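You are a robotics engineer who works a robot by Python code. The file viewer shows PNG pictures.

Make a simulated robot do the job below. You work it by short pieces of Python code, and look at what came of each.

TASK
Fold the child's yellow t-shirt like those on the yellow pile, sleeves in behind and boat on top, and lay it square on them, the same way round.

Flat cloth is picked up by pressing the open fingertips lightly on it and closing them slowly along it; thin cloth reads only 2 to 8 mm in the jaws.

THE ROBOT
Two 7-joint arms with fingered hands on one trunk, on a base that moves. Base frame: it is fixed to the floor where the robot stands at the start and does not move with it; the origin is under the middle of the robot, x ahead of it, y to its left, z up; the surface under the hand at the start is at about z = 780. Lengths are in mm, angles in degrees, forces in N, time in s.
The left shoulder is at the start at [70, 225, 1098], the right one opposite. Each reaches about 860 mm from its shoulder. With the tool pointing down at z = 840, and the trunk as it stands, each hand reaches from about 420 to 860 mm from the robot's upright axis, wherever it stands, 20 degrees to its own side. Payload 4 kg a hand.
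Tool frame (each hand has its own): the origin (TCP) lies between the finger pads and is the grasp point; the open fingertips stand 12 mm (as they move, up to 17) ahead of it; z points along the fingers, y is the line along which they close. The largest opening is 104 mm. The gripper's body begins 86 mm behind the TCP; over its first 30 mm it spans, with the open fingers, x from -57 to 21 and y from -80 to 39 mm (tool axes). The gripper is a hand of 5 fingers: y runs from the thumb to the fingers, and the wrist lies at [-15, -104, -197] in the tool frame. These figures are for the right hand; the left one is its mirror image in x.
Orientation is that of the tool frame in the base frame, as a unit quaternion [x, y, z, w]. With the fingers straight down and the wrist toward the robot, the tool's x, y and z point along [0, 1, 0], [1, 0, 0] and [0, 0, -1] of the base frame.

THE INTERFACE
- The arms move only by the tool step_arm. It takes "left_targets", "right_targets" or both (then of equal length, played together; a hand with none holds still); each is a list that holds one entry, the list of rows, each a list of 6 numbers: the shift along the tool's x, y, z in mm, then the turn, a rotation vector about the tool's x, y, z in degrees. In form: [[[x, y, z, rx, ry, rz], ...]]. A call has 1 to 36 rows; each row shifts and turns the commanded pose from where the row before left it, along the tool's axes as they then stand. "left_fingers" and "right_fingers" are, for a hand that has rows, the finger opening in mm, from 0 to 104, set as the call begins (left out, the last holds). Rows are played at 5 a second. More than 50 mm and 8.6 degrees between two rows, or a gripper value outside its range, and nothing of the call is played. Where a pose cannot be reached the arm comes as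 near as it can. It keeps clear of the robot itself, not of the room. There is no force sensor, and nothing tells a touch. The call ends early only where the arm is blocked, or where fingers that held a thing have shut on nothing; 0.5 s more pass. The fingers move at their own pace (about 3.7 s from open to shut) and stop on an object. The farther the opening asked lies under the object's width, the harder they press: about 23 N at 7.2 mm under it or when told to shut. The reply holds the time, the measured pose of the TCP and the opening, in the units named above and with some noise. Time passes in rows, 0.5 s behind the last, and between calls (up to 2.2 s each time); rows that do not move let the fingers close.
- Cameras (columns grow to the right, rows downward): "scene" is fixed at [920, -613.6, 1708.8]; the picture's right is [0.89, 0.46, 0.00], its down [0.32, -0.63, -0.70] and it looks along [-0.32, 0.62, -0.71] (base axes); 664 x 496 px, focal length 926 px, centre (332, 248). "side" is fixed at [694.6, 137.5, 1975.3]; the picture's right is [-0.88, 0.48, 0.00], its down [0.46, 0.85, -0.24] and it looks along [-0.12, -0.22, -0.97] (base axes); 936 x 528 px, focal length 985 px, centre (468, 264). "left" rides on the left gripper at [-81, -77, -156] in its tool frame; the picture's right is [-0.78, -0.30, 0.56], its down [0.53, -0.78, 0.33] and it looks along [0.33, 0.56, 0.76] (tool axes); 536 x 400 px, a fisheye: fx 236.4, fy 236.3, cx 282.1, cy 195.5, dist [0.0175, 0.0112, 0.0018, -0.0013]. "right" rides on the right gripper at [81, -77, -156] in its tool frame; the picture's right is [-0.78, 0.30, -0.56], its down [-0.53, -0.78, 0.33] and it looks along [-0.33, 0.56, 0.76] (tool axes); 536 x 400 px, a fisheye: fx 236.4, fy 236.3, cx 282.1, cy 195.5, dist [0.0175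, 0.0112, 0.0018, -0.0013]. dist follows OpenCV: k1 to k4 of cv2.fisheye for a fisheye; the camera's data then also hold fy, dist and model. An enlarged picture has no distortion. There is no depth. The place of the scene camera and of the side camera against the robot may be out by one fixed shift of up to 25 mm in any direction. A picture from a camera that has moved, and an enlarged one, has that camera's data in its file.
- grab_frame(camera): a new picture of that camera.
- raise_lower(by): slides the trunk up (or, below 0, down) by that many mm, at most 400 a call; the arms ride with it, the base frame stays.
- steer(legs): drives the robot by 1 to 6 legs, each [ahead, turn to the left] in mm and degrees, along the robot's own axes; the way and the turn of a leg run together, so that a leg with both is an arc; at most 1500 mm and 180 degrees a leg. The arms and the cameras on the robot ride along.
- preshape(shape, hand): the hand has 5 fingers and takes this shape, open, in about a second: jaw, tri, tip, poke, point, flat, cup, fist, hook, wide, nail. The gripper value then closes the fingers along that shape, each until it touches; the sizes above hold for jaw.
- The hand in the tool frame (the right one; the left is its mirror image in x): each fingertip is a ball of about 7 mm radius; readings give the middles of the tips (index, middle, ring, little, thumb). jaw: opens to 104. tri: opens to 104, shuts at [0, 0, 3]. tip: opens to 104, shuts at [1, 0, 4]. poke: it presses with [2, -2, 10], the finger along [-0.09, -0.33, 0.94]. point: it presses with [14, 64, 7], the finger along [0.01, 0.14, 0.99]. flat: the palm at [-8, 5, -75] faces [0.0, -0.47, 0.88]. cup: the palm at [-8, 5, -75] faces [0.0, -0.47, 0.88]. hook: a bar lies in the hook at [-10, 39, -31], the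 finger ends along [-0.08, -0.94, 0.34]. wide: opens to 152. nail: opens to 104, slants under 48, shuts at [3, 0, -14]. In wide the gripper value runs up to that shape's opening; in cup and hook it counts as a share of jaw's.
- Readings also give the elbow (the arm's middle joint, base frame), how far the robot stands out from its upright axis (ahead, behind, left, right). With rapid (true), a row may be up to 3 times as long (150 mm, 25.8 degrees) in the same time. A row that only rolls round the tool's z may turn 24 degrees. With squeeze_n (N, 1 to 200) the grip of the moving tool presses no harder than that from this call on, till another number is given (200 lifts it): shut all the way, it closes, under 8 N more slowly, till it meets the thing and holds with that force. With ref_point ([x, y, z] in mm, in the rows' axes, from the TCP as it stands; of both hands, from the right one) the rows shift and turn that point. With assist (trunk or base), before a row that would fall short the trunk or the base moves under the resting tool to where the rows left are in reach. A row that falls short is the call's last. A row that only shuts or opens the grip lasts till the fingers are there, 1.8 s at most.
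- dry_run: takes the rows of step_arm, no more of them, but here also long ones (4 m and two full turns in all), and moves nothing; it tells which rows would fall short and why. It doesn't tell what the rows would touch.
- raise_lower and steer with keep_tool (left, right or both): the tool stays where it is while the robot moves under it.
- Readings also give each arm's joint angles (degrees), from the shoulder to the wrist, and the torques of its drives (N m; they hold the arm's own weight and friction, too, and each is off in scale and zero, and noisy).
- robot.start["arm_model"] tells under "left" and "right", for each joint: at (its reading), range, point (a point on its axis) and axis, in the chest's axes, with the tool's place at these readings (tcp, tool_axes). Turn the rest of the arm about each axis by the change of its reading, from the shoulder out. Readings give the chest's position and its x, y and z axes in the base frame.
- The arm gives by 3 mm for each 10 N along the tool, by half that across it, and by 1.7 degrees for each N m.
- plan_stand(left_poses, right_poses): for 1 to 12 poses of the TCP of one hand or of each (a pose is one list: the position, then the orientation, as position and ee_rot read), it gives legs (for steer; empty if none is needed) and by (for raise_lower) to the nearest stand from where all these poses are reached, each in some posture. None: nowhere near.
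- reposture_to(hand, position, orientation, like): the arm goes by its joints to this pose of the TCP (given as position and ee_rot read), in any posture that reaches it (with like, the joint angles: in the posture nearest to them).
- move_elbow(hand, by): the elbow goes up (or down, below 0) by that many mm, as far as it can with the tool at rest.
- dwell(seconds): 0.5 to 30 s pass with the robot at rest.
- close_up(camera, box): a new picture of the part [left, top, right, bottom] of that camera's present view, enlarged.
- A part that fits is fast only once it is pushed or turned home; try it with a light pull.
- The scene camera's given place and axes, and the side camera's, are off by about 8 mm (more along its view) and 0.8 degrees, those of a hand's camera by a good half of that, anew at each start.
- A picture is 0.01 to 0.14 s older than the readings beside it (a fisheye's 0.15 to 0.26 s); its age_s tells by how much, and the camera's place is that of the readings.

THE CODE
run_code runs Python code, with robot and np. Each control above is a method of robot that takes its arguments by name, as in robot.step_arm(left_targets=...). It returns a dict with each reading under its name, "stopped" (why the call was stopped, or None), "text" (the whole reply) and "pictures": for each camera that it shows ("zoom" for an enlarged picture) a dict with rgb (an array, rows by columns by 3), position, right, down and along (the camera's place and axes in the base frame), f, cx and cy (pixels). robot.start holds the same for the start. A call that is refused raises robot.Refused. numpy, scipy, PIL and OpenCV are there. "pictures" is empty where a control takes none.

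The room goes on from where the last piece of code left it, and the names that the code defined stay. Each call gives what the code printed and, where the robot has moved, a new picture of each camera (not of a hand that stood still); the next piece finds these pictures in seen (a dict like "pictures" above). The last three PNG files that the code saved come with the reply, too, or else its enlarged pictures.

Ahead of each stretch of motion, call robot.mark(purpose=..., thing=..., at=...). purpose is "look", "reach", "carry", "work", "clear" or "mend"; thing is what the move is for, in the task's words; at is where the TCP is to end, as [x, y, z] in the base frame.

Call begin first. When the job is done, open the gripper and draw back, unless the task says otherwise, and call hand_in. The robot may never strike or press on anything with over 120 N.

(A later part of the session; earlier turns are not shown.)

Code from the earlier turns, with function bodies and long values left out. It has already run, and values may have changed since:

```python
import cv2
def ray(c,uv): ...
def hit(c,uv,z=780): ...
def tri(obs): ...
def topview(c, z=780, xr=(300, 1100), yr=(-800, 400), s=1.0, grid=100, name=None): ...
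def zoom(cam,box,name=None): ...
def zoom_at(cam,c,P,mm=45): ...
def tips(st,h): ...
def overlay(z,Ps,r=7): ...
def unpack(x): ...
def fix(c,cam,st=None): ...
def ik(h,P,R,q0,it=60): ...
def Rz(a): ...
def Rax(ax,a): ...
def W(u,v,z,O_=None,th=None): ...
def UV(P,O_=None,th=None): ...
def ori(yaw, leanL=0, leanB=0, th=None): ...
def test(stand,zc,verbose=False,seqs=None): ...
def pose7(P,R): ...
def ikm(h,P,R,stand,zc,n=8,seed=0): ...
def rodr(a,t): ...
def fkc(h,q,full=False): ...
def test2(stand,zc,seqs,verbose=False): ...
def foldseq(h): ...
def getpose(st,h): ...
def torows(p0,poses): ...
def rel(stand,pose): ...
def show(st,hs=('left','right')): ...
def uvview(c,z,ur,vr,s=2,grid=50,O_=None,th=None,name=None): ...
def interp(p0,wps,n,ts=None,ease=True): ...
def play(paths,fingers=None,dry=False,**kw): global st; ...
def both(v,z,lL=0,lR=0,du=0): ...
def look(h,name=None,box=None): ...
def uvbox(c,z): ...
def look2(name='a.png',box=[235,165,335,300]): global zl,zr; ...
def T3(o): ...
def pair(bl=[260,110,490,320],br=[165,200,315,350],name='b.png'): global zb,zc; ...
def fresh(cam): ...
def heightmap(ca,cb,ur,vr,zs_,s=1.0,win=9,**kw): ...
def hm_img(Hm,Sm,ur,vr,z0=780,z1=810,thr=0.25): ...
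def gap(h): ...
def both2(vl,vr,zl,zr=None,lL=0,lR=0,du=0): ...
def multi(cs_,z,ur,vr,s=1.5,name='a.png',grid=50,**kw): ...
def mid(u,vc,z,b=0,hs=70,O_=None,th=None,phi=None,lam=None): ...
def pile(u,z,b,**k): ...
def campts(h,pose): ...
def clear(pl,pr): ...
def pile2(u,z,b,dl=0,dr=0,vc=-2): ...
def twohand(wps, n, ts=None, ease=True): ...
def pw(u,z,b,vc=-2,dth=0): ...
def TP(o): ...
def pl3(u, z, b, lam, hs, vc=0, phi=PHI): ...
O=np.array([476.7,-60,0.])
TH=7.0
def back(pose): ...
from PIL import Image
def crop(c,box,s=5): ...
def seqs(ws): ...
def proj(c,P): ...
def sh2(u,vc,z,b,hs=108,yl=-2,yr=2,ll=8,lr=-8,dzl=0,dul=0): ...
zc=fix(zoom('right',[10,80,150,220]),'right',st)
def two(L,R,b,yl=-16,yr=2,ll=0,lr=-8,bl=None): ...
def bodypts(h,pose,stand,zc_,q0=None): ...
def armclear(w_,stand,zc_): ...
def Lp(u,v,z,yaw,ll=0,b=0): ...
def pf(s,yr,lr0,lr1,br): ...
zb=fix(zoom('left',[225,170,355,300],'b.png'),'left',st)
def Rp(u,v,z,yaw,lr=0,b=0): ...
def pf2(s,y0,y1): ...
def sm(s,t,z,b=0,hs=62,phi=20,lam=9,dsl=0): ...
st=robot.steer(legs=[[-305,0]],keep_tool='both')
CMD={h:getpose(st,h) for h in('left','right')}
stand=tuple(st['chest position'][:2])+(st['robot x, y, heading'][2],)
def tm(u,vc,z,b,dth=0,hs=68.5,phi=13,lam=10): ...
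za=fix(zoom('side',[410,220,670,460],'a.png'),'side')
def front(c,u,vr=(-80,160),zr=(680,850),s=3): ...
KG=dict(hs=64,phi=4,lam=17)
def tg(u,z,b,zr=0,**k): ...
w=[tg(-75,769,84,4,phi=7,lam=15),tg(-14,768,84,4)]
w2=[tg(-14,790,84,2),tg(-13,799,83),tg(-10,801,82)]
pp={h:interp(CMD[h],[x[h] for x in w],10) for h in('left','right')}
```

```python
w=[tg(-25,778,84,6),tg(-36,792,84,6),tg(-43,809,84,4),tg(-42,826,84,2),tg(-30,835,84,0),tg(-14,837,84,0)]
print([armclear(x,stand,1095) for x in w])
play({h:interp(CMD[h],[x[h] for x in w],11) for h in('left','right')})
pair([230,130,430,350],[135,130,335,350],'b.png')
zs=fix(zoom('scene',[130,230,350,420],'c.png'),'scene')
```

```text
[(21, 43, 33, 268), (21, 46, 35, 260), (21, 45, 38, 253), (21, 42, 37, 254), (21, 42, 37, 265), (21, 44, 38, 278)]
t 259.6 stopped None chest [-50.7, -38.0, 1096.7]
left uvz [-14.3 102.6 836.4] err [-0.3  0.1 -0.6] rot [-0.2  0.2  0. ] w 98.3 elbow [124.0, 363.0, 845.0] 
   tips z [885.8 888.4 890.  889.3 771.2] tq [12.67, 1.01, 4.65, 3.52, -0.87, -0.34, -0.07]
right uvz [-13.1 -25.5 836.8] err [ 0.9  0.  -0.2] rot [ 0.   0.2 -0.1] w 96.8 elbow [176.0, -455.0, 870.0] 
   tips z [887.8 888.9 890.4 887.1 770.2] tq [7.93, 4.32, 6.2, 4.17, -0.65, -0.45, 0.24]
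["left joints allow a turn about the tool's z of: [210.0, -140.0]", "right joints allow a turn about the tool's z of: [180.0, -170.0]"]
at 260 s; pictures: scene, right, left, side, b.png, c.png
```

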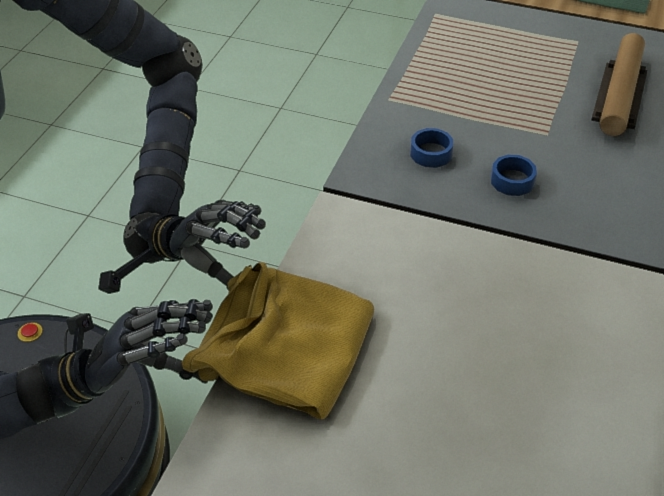

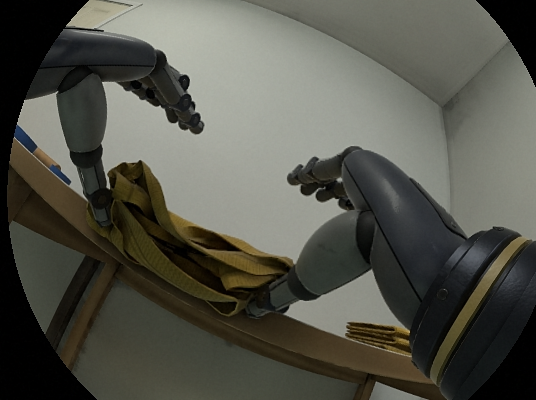

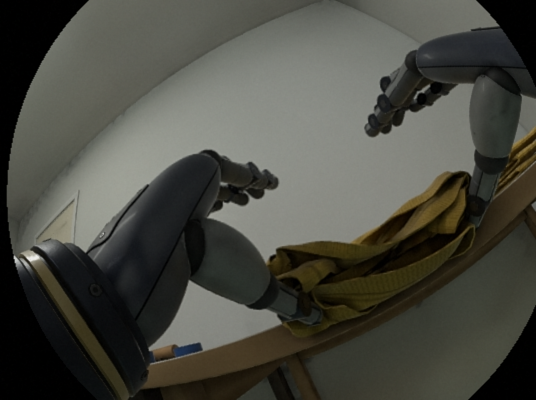

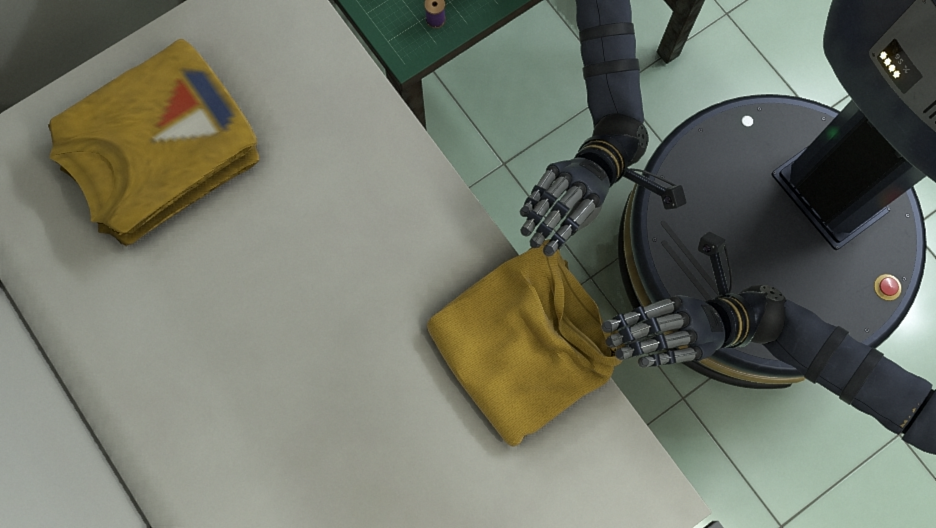

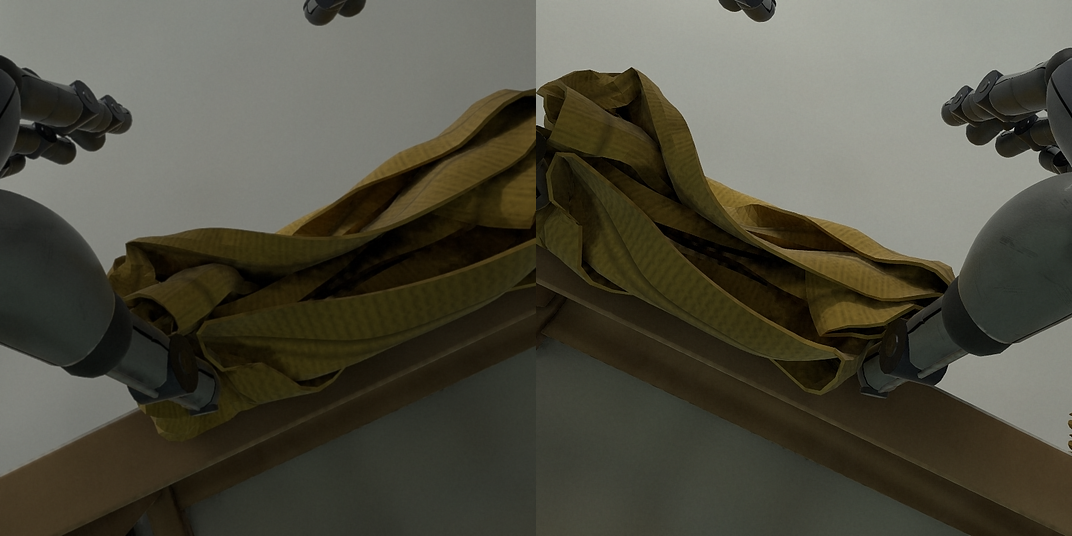

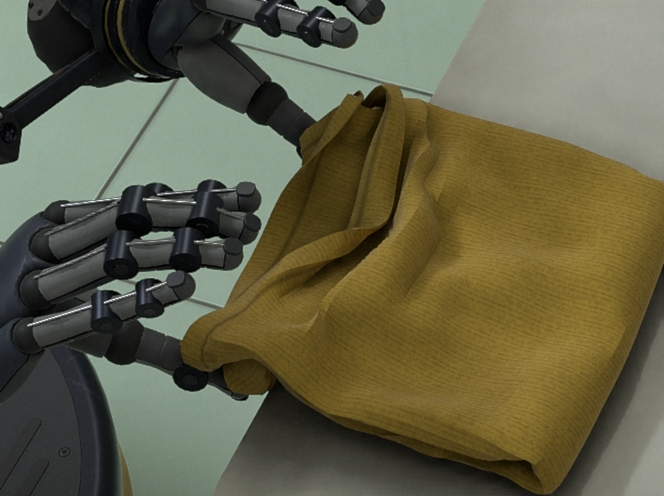

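```python
def bright(im,g=2.0): return np.clip(255*(im/255.)**(1/1.4)*g/1.5,0,255).astype(np.uint8)
a1=fix(zoom('left',[255,240,375,360]),'left',st); a2=fix(zoom('right',[65,150,185,270]),'right',st)
a3=fix(zoom('left',[400,155,520,275]),'left',st); a4=fix(zoom('right',[200,230,320,350]),'right',st)
Image.fromarray(bright(np.hstack([a1['rgb'],a2['rgb']]))).save('a.png'); Image.fromarray(bright(np.hstack([a3['rgb'],a4['rgb']]))).save('b.png')
cl=fresh('left'); cr=fresh('right')
Image.fromarray(np.hstack([front(cl,-20.,zr=(720,870)),front(cr,-20.,zr=(720,870))])).save('c.png')
```

```text
at 263 s; pictures: a.png, b.png, c.png
```

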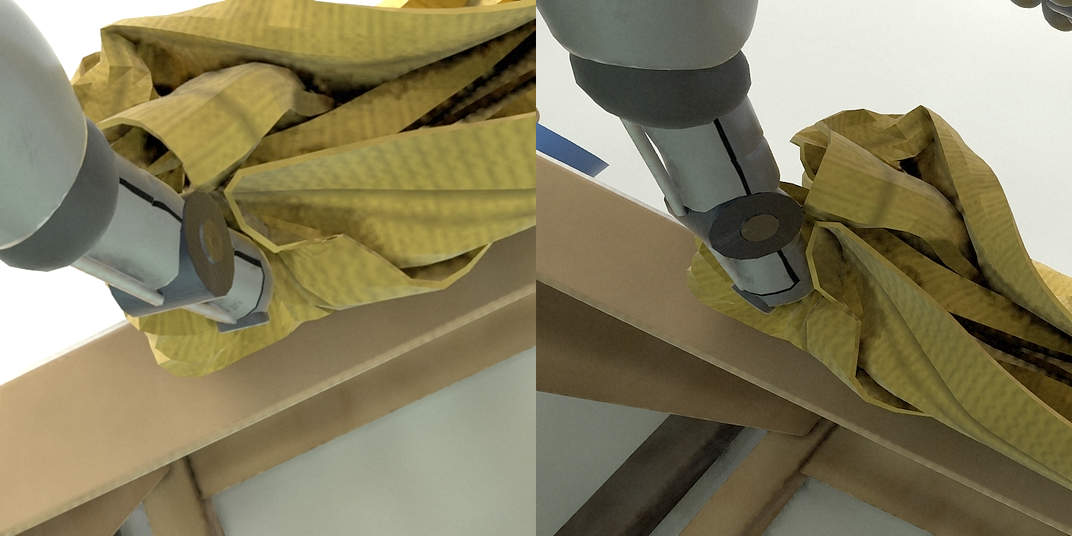

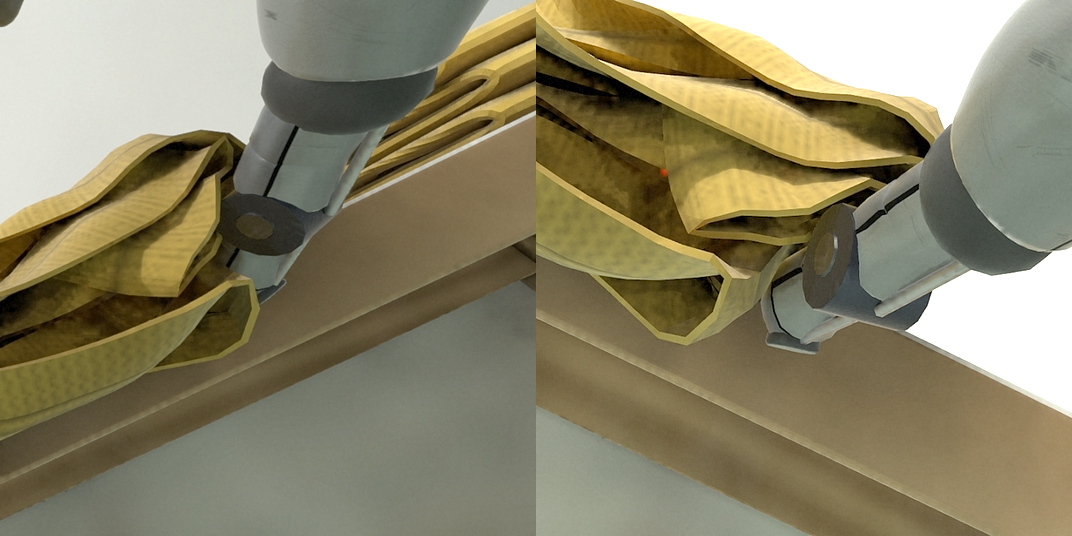

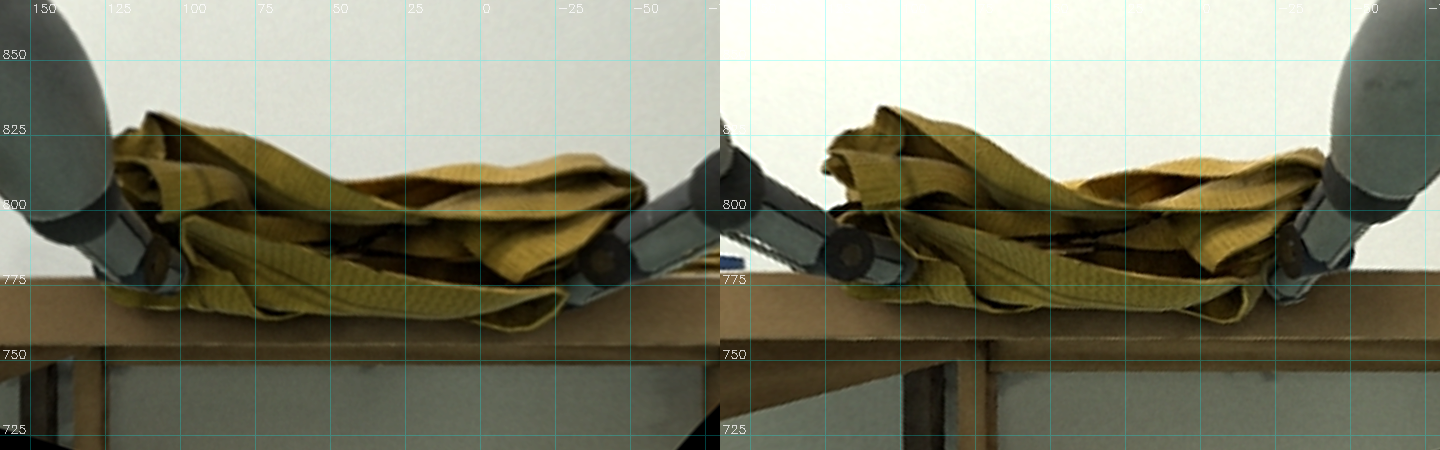

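```python
def th_(u,z,b,o,vl=104,vr=-27,phi=4,lam=17):
    out={}
    for h,s_,v in(('left',1,vl),('right',-1,vr)):
        R=ori(-s_*phi,s_*lam,b); out[h]=(W(u,v,z)-R@np.array([0,-(o/2+8),2.5]),R)
    return out
A=th_(-38,782,84,101,106,-29); B=th_(-38,782,98,62,104,-27); Cc=th_(-15,783,98,62,103,-26)
print([armclear(x,stand,1095) for x in(A,B,Cc)])
robot.mark(purpose='mend',thing="folded t-shirt",at=[float(x) for x in Cc['right'][0]])
play({h:interp(CMD[h],[A[h]],3) for h in A})
a1=fix(zoom('left',[255,240,375,360]),'left',st); a4=fix(zoom('right',[200,230,320,350]),'right',st)
Image.fromarray(bright(np.hstack([a1['rgb'],a4['rgb']]))).save('a.png')
play({h:interp(CMD[h],[B[h]],7,ease=False) for h in A},62)
for h in('left','right'): print(h,[UV(t).round() for t in tips(st,h)])
a1=fix(zoom('left',[245,210,365,330]),'left',st); a4=fix(zoom('right',[200,210,320,330]),'right',st)
Image.fromarray(bright(np.hstack([a1['rgb'],a4['rgb']]))).save('b.png')
cl=fresh('left'); cr=fresh('right')
Image.fromarray(np.hstack([front(cl,-40.,zr=(720,870)),front(cr,-40.,zr=(720,870))])).save('c.png')
```

```text
[(22, 40, 35, 260), (20, 40, 33, 273), (18, 41, 31, 290)]
t 264.1 stopped None chest [-50.8, -37.9, 1096.7]
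left uvz [-35.4 103.5 840. ] err [ 0.1  0.7 -0.4] rot [-0.1  0.1  0. ] w 97.6 elbow [113.0, 367.0, 843.0] 
   tips z [889.4 892.  893.6 892.9 774.8] tq [12.12, 1.38, 4.07, 3.41, -1.21, -0.37, 0.03]
right uvz [-34.9 -26.6 840.2] err [ 0.6 -0.8 -0.2] rot [0.1 0.1 0. ] w 96.8 elbow [166.0, -464.0, 872.0] 
   tips z [891.2 892.3 893.8 890.4 773.6] tq [7.2, 5.18, 5.77, 4.23, -0.71, -0.43, 0.31]
["left joints allow a turn about the tool's z of: [220.0, -140.0]", "right joints allow a turn about the tool's z of: [180.0, -90.0]"]
t 266.4 stopped None chest [-50.5, -38.0, 1096.7]
left uvz [-46.4 102.2 819.6] err [ 0.2  0.1 -0.5] rot [-0.3 -0.2 -0.1] w 61.7 elbow [122.0, 342.0, 832.0] 
   tips z [850.9 851.7 853.8 854.7 775.1] tq [11.81, 0.4, 3.77, 3.23, -0.61, -0.35, -0.01]
right uvz [-46.2 -25.6 820.3] err [ 0.4 -0.4  0.2] rot [0.  0.1 0.2] w 62.6 elbow [171.0, -435.0, 851.0] 
   tips z [850.5 852.6 854.1 856.7 775.1] tq [6.83, 4.33, 5.36, 3.95, -0.35, -0.42, 0.26]
["left joints allow a turn about the tool's z of: [90.0, -70.0]", "right joints allow a turn about the tool's z of: [60.0, -100.0]"]
left [array([-51.,  94., 858.]), array([-45., 109., 859.]), array([-45., 125., 861.]), array([-52., 145., 862.]), array([-38., 104., 782.])]
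right [array([-50., -16., 857.]), array([-45., -32., 860.]), array([-45., -49., 861.]), array([-52., -67., 864.]), array([-37., -27., 782.])]
at 266 s; pictures: scene, right, left, side, a.png, b.png, c.png
```

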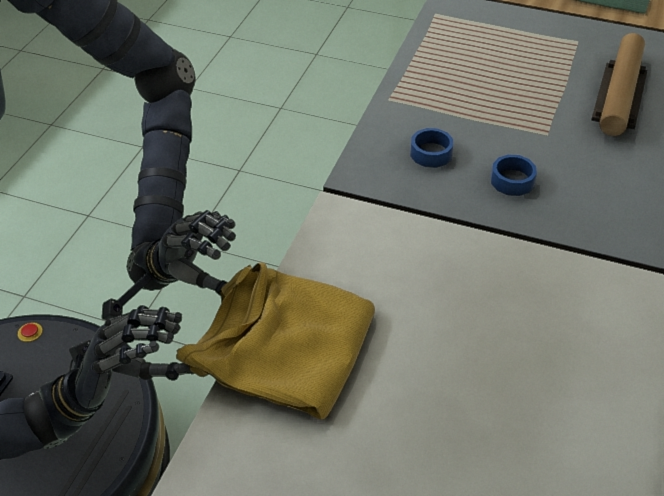

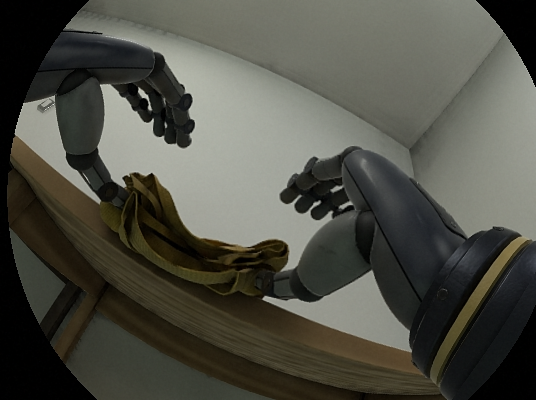

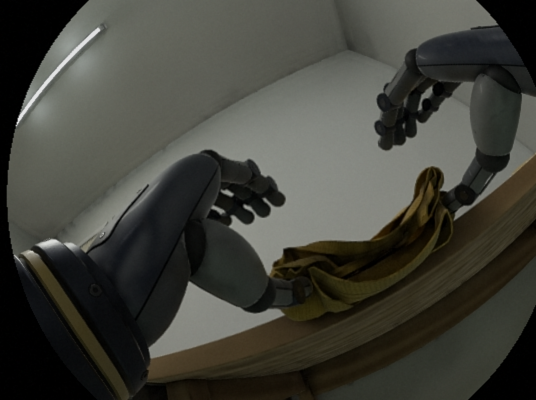

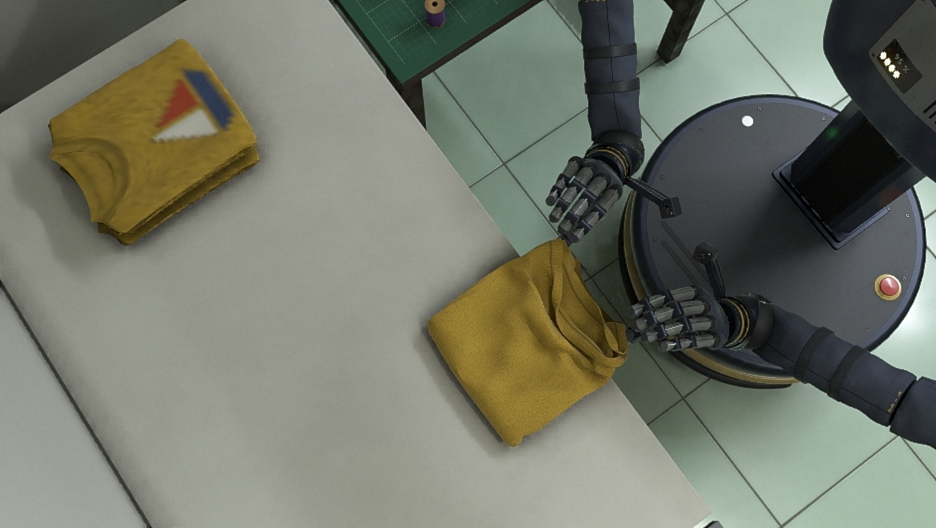

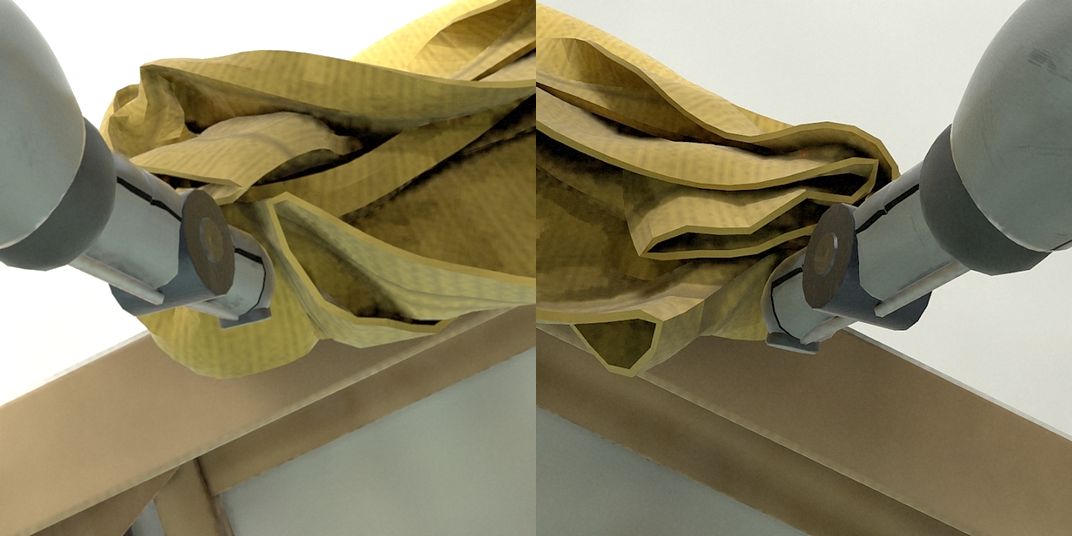

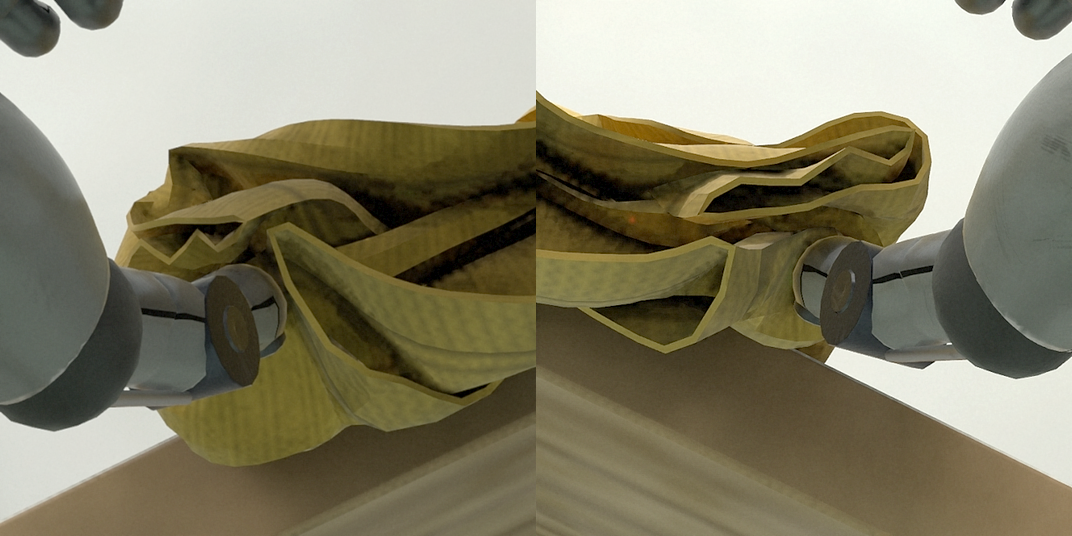

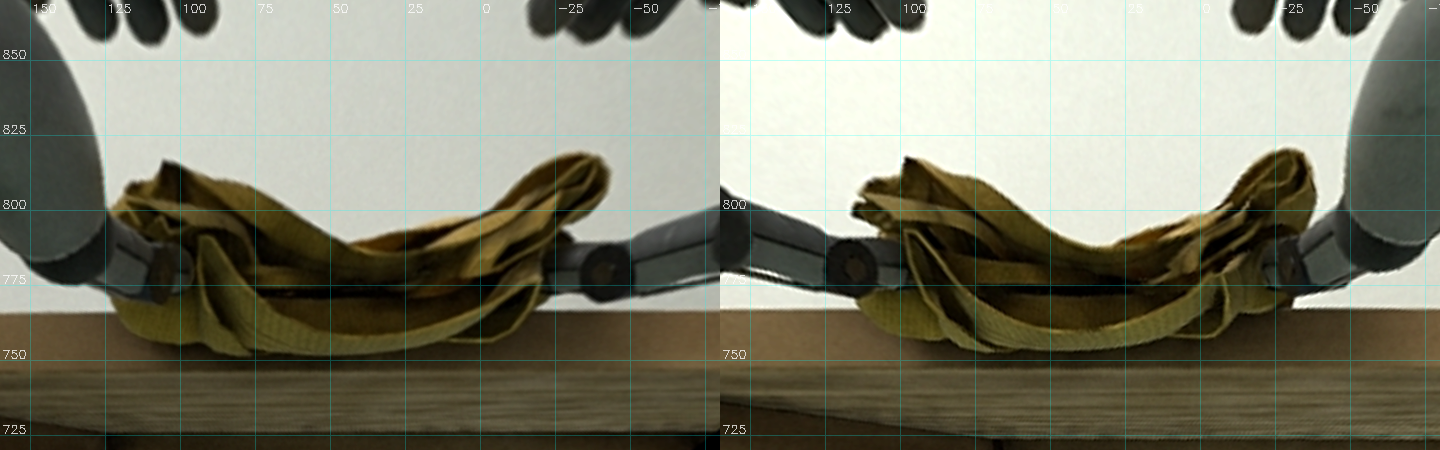

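```python
def side_(u,vl,vr,z,o,lam,pit=0,roll=0,zr=0):
    out={}
    for h,s_,v,dz in(('left',1,vl,0),('right',-1,vr,zr)):
        R=Rz(TH)@Rz(-s_*lam)@Rz(TH).T@ori(-s_*roll,0,90+pit); out[h]=(W(u,v,z+dz)-R@np.array([0,-(o/2+8),2.5]),R)
    return out
print(np.round(side_(-10,104,-26,790,0,17,-7,4)['left'][1]-tg(0,0,83)['left'][1],2))
w=[side_(-50,122,-45,774,70,24,8),side_(-42,150,-72,755,82,40,7),side_(-13,152,-74,732,90,56,6)]
w2=[side_(-12,104,-26,732,90,56,6),side_(-12,104,-26,782,90,56,6),side_(-12,104,-26,784,70,20,4,3)]
print([armclear(x,stand,1095) for x in w+w2])
pp={h:interp(CMD[h],[x[h] for x in w],11) for h in('left','right')}
r=play({h:pp[h]+interp(w[-1][h],[x[h] for x in w2],14) for h in pp},dry=True)
# nearest hand points to the table front (u) for the side pose
for h,s_ in(('left',-1),('right',1)):
    P,R=w2[0][h]; box=np.array([[s_*x,y,z] for x in(-58,24) for y in(-68,20) for z in(-129,-86)]); print(h,np.round([UV(P+R@b) for b in box]))
```

```text
[[ 0. -0. -0.]
 [-0. -0.  0.]
 [ 0. -0. -0.]]
[(90, 29, 18, 262), (213, 26, 36, 192), (221, 43, 34, 326), (125, 40, 39, 295), (125, 43, 48, 307), (35, 37, 27, 292)]
left hand would fall short: row 11 (row 11: joint 7 at its end (1 is at the shoulder); short by 7.0 mm and 2.0 degrees; another posture of the arm reaches the last pose; with assist the robot looks for a place from which the rows are in reach)
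right hand would fall short: row 9, 10, 11 (row 9: joint 3, 6, 7 at its end (1 is at the shoulder); short by 7.0 mm and 3.0 degrees; another posture of the arm reaches the last pose; with assist the robot looks for a place from which the rows are in reach)
left fingertips at the last pose, as now bent (base frame): [[446.0, 33.0, 864.0], [450.0, 49.0, 865.0], [449.0, 66.0, 867.0], [441.0, 84.0, 868.0], [452.0, 41.0, 788.0]]
right fingertips at the last pose, as now bent (base frame): [[460.0, -80.0, 864.0], [468.0, -95.0, 865.0], [472.0, -112.0, 867.0], [468.0, -131.0, 869.0], [469.0, -87.0, 788.0]]
left [[ -36.  244.  703.]
 [ -12.  208.  708.]
 [ -41.  251.  791.]
 [ -17.  216.  795.]
 [-104.  198.  703.]
 [ -80.  162.  708.]
 [-109.  205.  791.]
 [ -85.  170.  795.]]
right [[ -36. -166.  703.]
 [ -12. -130.  708.]
 [ -41. -173.  791.]
 [ -17. -138.  795.]
 [-104. -120.  703.]
 [ -80.  -84.  708.]
 [-109. -127.  791.]
 [ -85.  -92.  795.]]
at 266 s; pictures: scene, side
```

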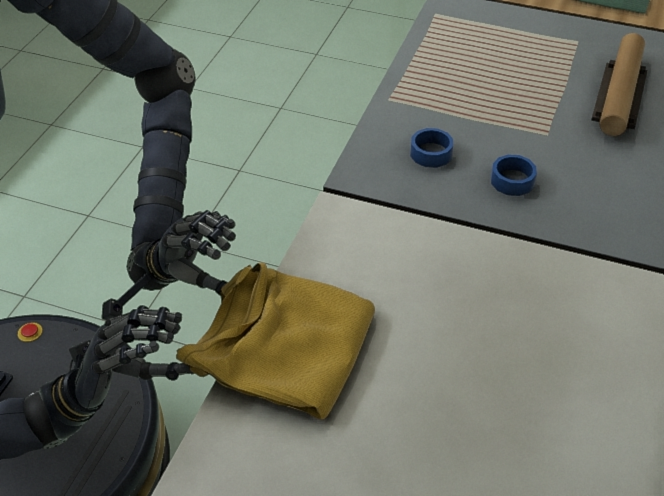

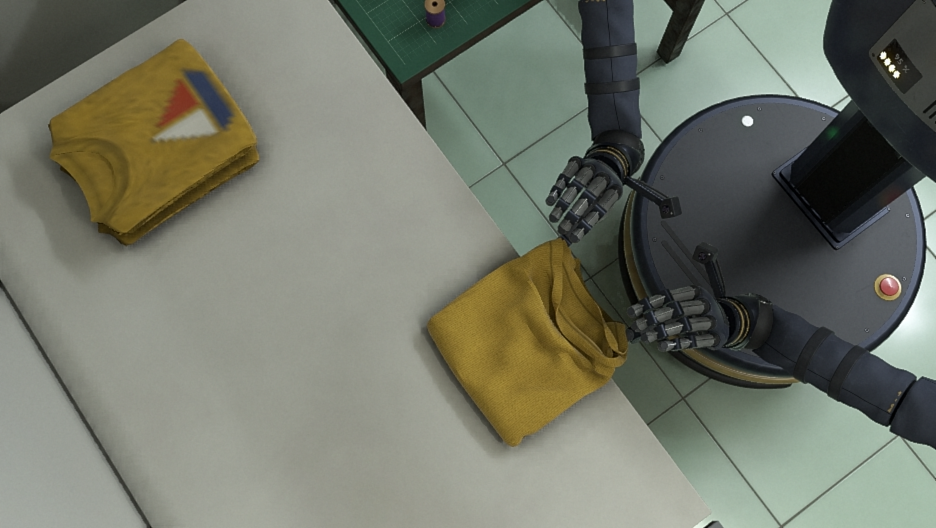

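```python
show(st)
import re
def dry(paths):
    r=robot.dry_run(**{h+'_targets':[torows(CMD[h],p)] for h,p in paths.items()}); return ' | '.join(l[:170] for l in r['text'].split('\n') if 'fingertips' not in l)
def track(h,path,q0):
    B=Rz(stand[2]);T=np.array([stand[0],stand[1],1096.]); q=np.array(q0,float); o=[]
    for P,R in path:
        q,e,mg,pts=ik(h,B.T@(P-T),B.T@R,q,12); o.append(q.round())
    return np.array(o)
for lam_,pit in[(50,6),(50,0),(50,-8),(50,-16),(56,-10),(44,0)]:
    w=[side_(-50,122,-45,774,70,24,(8+pit)/2),side_(-42,150,-72,755,82,38,pit),side_(-13,152,-74,732,90,lam_,pit)]
    w2=[side_(-12,104,-26,732,90,lam_,pit),side_(-12,104,-26,782,90,lam_,pit),side_(-12,104,-26,784,70,20,pit/2,3)]
    pp={h:interp(CMD[h],[x[h] for x in w],11)+interp(w[-1][h],[x[h] for x in w2],14) for h in('left','right')}
    print(lam_,pit,dry(pp))
    print([track(h,pp[h][:11],st[h+'_joint angles'])[-1] for h in pp])
```

```text
t 266.4 stopped None base [-48.5, -38.9, 7.2] chest [-50.5, -38.0, 1096.7]
left [418.2, 35.8, 819.6] uv [-46.4 102.2 819.6] w 61.7 q [29.1, 26.8, -88.0, 87.9, -113.3, -82.5, 126.0] elbow [122.0, 342.0, 832.0]
right [434.0, -91.0, 820.3] uv [-46.2 -25.6 820.3] w 62.6 q [21.3, 39.9, -76.9, 93.0, -119.3, -80.1, 136.8] elbow [171.0, -435.0, 851.0]
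50 6 right hand would fall short: row 10, 11 (row 10: joint 6, 7 at its end (1 is at the shoulder); short by 6.0 mm and 2.0 degrees; another posture of the arm reaches the las
[array([  49.,   32., -113.,   71., -112.,  -93.,  171.]), array([  54.,   39., -123.,   69., -108., -103.,  171.])]
50 0 right hand would fall short: row 10, 11 (row 10: joint 7 at its end (1 is at the shoulder); short by 4.0 mm and 1.0 degrees; another posture of the arm reaches the last p
[array([  51.,   35., -112.,   77., -112.,  -85.,  171.]), array([  57.,   42., -124.,   75., -108.,  -96.,  171.])]
50 -8 right hand would fall short: row 11 (row 11: joint 3, 7 at its end (1 is at the shoulder); short by 7.0 mm and 2.0 degrees; another posture of the arm reaches the last po
[array([  53.,   39., -111.,   84., -111.,  -73.,  169.]), array([  61.,   47., -124.,   82., -109.,  -85.,  171.])]
50 -16 right hand would fall short: row 11 (row 11: joint 7 at its end (1 is at the shoulder); short by 4.0 mm and 1.0 degrees; another posture of the arm reaches the last pose;
[array([  54.,   43., -108.,   91., -109.,  -61.,  167.]), array([  64.,   51., -123.,   88., -109.,  -73.,  171.])]
56 -10 right hand would fall short: row 10, 11 (row 10: joint 3, 7 at its end (1 is at the shoulder); short by 7.0 mm and 3.0 degrees; another posture of the arm reaches the las
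[array([  61.,   38., -121.,   83., -109.,  -76.,  171.]), array([  68.,   43., -136.,   79., -107.,  -88.,  171.])]
44 0 every row is in reach
[array([  47.,   36., -107.,   80., -111.,  -82.,  165.]), array([  50.,   45., -113.,   78., -111.,  -90.,  171.])]
at 266 s; pictures: scene, side
```

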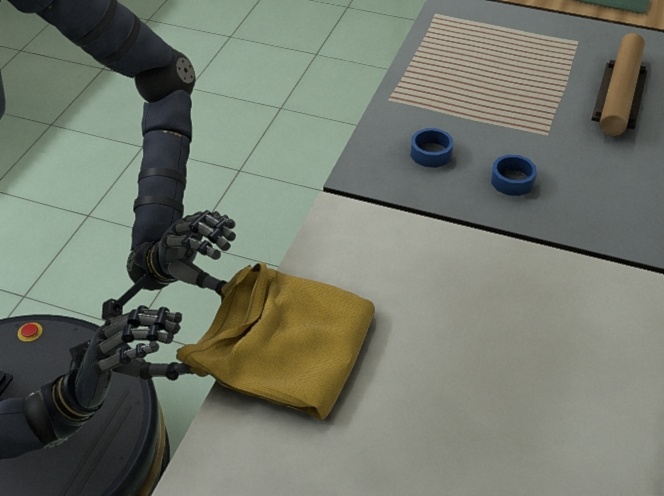

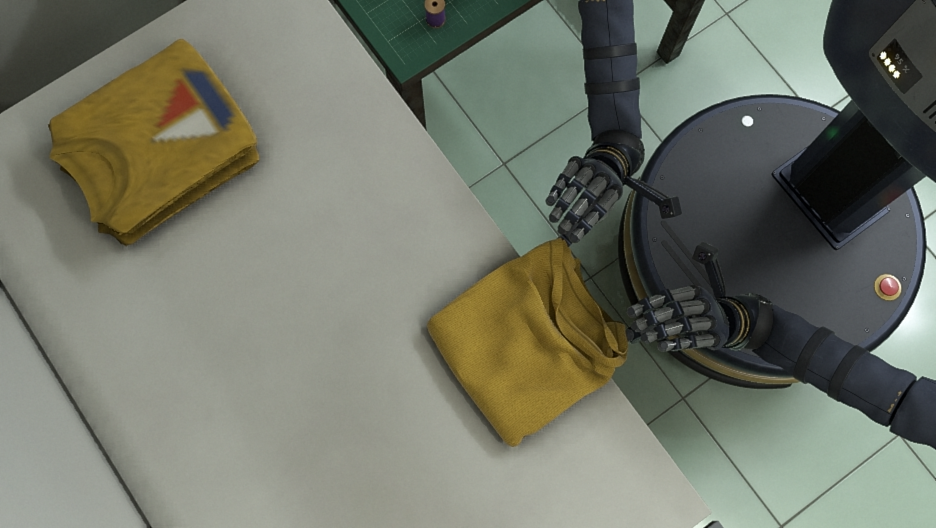

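```python
for lam_,pit,ro,vo in[(50,3,-10,140),(50,3,-18,140),(48,3,-6,140),(54,3,-14,140),(46,4,0,140)]:
    w=[side_(-48,120,-43,774,70,24,6,ro/3),side_(-38,vo,78-vo,755,82,36,pit,ro*.7),side_(-14,vo,78-vo,732,90,lam_,pit,ro)]
    w2=[side_(-12,104,-26,732,90,lam_,pit,ro),side_(-12,104,-26,782,90,lam_,pit,ro),side_(-12,104,-26,784,70,20,0,3)]
    pp={h:interp(CMD[h],[x[h] for x in w],11)+interp(w[-1][h],[x[h] for x in w2],14) for h in('left','right')}
    P,R=w2[0]['right']; box=np.array([[x,y,z] for x in(-58,24) for y in(-68,20) for z in(-129,-86)]); q=np.array([UV(P+R@b) for b in box])
    print(lam_,pit,ro,dry(pp),[track(h,pp[h][:11],st[h+'_joint angles'])[-1][-1] for h in pp],q[:,0].max().round(),q[q[:,0].argmax()].round())
```

```text
50 3 -10 left hand would fall short: row 11 (row 11: joint 7 at its end (1 is at the shoulder); short by 6.0 mm and 2.0 degrees; another posture of the arm reaches the last pose;  | right hand would fall short: row 9, 10, 11 (row 9: joint 7 at its end (1 is at the shoulder); short by 7.0 mm and 3.0 degrees; another posture of the arm reaches the last [np.float64(171.0), np.float64(171.0)] -17.0 [ -17. -141.  789.]
50 3 -18 left hand would fall short: row 9, 10, 11 (row 9: joint 7 at its end (1 is at the shoulder); short by 4.0 mm and 1.0 degrees; another posture of the arm reaches the last  | right hand would fall short: row 8, 9, 10, 11 (row 8: joint 7 at its end (1 is at the shoulder); short by 7.0 mm and 3.0 degrees; another posture of the arm reaches the l [np.float64(171.0), np.float64(171.0)] -11.0 [ -11. -146.  779.]
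48 3 -6 right hand would fall short: row 9, 10, 11 (row 9: joint 7 at its end (1 is at the shoulder); short by 4.0 mm and 2.0 degrees; another posture of the arm reaches the last [np.float64(171.0), np.float64(171.0)] -25.0 [ -25. -138.  794.]
54 3 -14 left hand would fall short: row 10, 11 (row 10: joint 7 at its end (1 is at the shoulder); short by 7.0 mm and 3.0 degrees; another posture of the arm reaches the last po | right hand would fall short: row 8, 9, 10, 11 (row 8: joint 7 at its end (1 is at the shoulder); short by 7.0 mm and 4.0 degrees; another posture of the arm reaches the l [np.float64(171.0), np.float64(171.0)] -6.0 [  -6. -143.  784.]
46 4 0 every row is in reach [np.float64(168.0), np.float64(171.0)] -31.0 [ -31. -129.  711.]
at 266 s; pictures: scene, side
```

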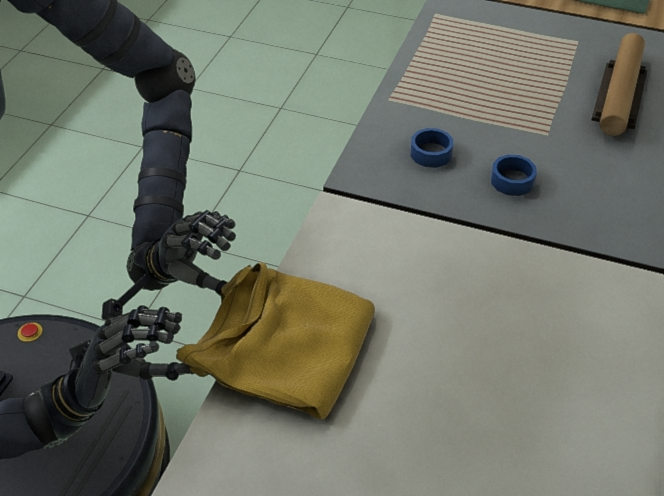

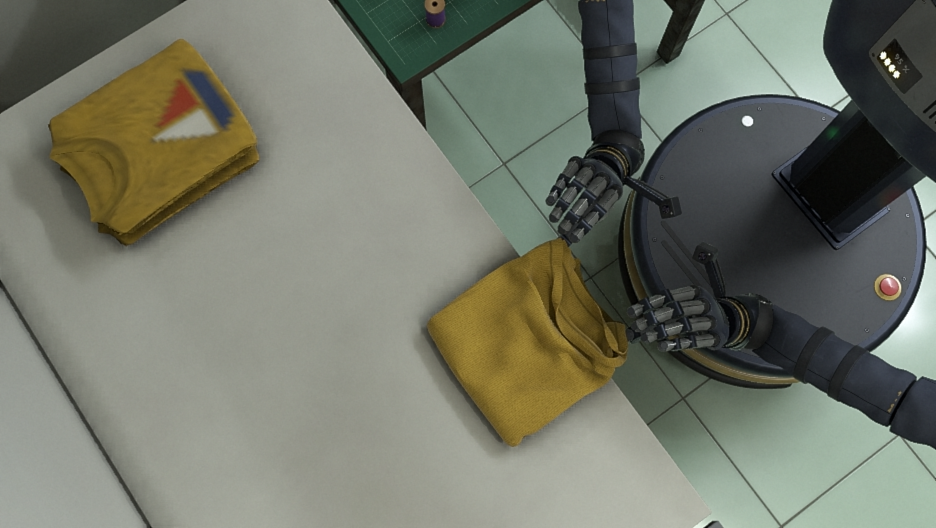

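```python
for lam_,pit,ro,vo in[(54,4,12,140),(60,4,14,140),(60,4,20,140),(66,4,22,140)]:
    w=[side_(-48,120,-43,774,70,24,6,ro/2),side_(-38,vo,78-vo,755,82,40,pit,ro*.85),side_(-14,vo,78-vo,734,92,lam_,pit,ro)]
    w2=[side_(-12,104,-26,734,92,lam_,pit,ro),side_(-12,104,-26,782,92,lam_,pit,ro),side_(-12,104,-26,784,70,20,0,3)]
    pp={h:interp(CMD[h],[x[h] for x in w],11)+interp(w[-1][h],[x[h] for x in w2],14) for h in('left','right')}
    P,R=w2[0]['left']; box=np.array([[-x,y,z] for x in(-58,24) for y in(-68,20) for z in(-129,-86)]+[[15,-104,-197]]); q=np.array([UV(P+R@b) for b in box])
    print(lam_,pit,ro,dry(pp),[track(h,pp[h][:11],st[h+'_joint angles'])[-1] for h in pp],q[q[:,0].argmax()].round(),'wrist',q[-1].round(),[UV(P+R@np.array([-a,b,c])).round() for a,b,c in[(6,53,3),(-11,53,4),(-28,54,0)]])
```

```text
54 4 12 every row is in reach [array([  53.,   32., -115.,   71., -119.,  -89.,  167.]), array([  56.,   40., -121.,   69., -119.,  -99.,  171.])] [-16. 210. 726.] wrist [-107.  277.  674.] [array([-39.,  93., 837.]), array([-25., 102., 841.]), array([-14., 115., 845.])]
60 4 14 every row is in reach [array([  56.,   30., -120.,   67., -120.,  -93.,  171.]), array([  60.,   36., -130.,   64., -117., -105.,  171.])] [ -4. 210. 728.] wrist [-87. 287. 675.] [array([-43.,  94., 836.]), array([-28., 102., 840.]), array([-16., 113., 845.])]
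60 4 20 every row is in reach [array([  56.,   30., -119.,   67., -125.,  -92.,  168.]), array([  58.,   38., -125.,   63., -124., -102.,  171.])] [ -5. 211. 734.] wrist [-83. 289. 678.] [array([-52.,  88., 832.]), array([-38.,  96., 838.]), array([-26., 108., 845.])]
66 4 22 every row is in reach [array([  59.,   28., -124.,   62., -126.,  -97.,  171.]), array([  61.,   34., -132.,   58., -123., -108.,  171.])] [  6. 209. 737.] wrist [-62. 296. 679.] [array([-56.,  91., 831.]), array([-42.,  97., 837.]), array([-29., 107., 844.])]
at 266 s; pictures: scene, side
```

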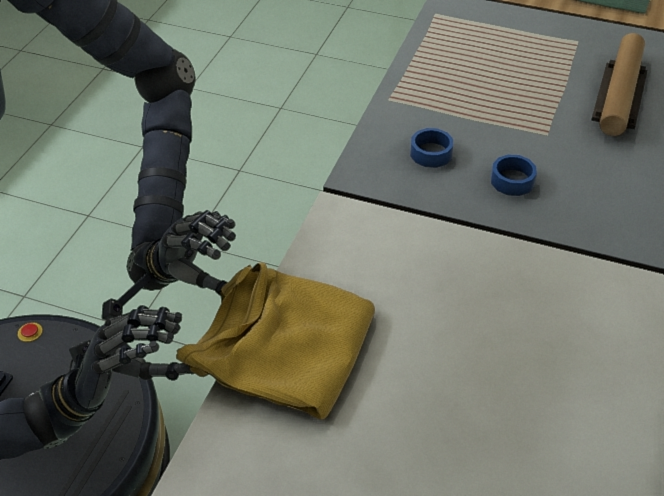

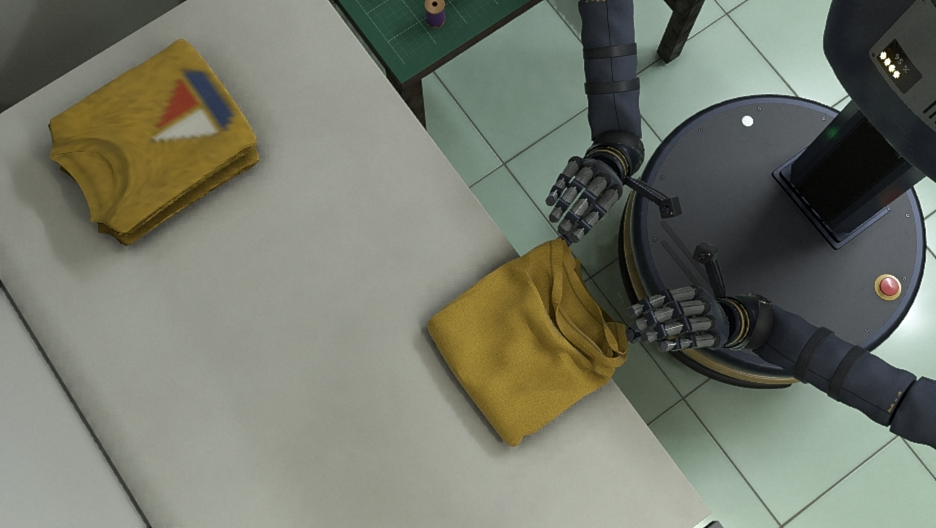

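```python
LAM_,PIT,RO=54,4,13
w=[side_(-50,118,-41,774,70,23,6,6),side_(-40,140,-62,755,82,39,PIT,11),side_(-15,141,-63,735,92,LAM_,PIT,RO)]
pp={h:interp(CMD[h],[x[h] for x in w],11) for h in('left','right')}
print(dry(pp))
robot.mark(purpose='mend',thing="folded t-shirt",at=[float(x) for x in w[-1]['right'][0]])
play(pp,92)
for h in('left','right'): print(h,[UV(t).round() for t in tips(st,h)])
cl=fresh('left'); cr=fresh('right')
pair([230,130,450,350],[115,130,335,350],'b.png')
Image.fromarray(np.hstack([front(zb,-35.),front(zc,-35.)])).save('c.png')
```

```text
every row is in reach
t 268.6 stopped stopped in row 6 (right hand): the arm was blocked; the commanded pose is now the measured one chest [-52.2, -36.7, 1096.2]
left uvz [-57.7 123.3 813.3] err [-29.3 -15.6  26. ] rot [ 3.3 26.9 -3.5] w 92.8 elbow [118.0, 380.0, 854.0] 
   tips z [857.7 860.6 863.8 859.  753.3] tq [13.06, 2.3, 4.05, 3.26, -0.57, -0.41, -0.02]
right uvz [-60.1 -33.7 826.4] err [-31.6  27.1  39.1] rot [  2.6 -27.1   4.1] w 93.2 elbow [174.0, -462.0, 875.0] 
   tips z [871.3 872.8 876.2 875.3 766.4] tq [8.47, 4.94, 6.48, 3.06, -0.32, -0.5, 0.27]
["left joints allow a turn about the tool's z of: [100.0, -70.0]", "right joints allow a turn about the tool's z of: [50.0, -160.0]", 'stopped in row 6 (right hand): the arm was blocked; the commanded pose is now the measured one']
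left [array([-64., 112., 865.]), array([-56., 127., 868.]), array([-52., 143., 871.]), array([-59., 164., 866.]), array([-47., 126., 760.])]
right [array([-66., -24., 878.]), array([-59., -39., 880.]), array([-56., -56., 883.]), array([-64., -76., 882.]), array([-50., -36., 773.])]
at 269 s; pictures: scene, right, left, side, b.png, c.png
```

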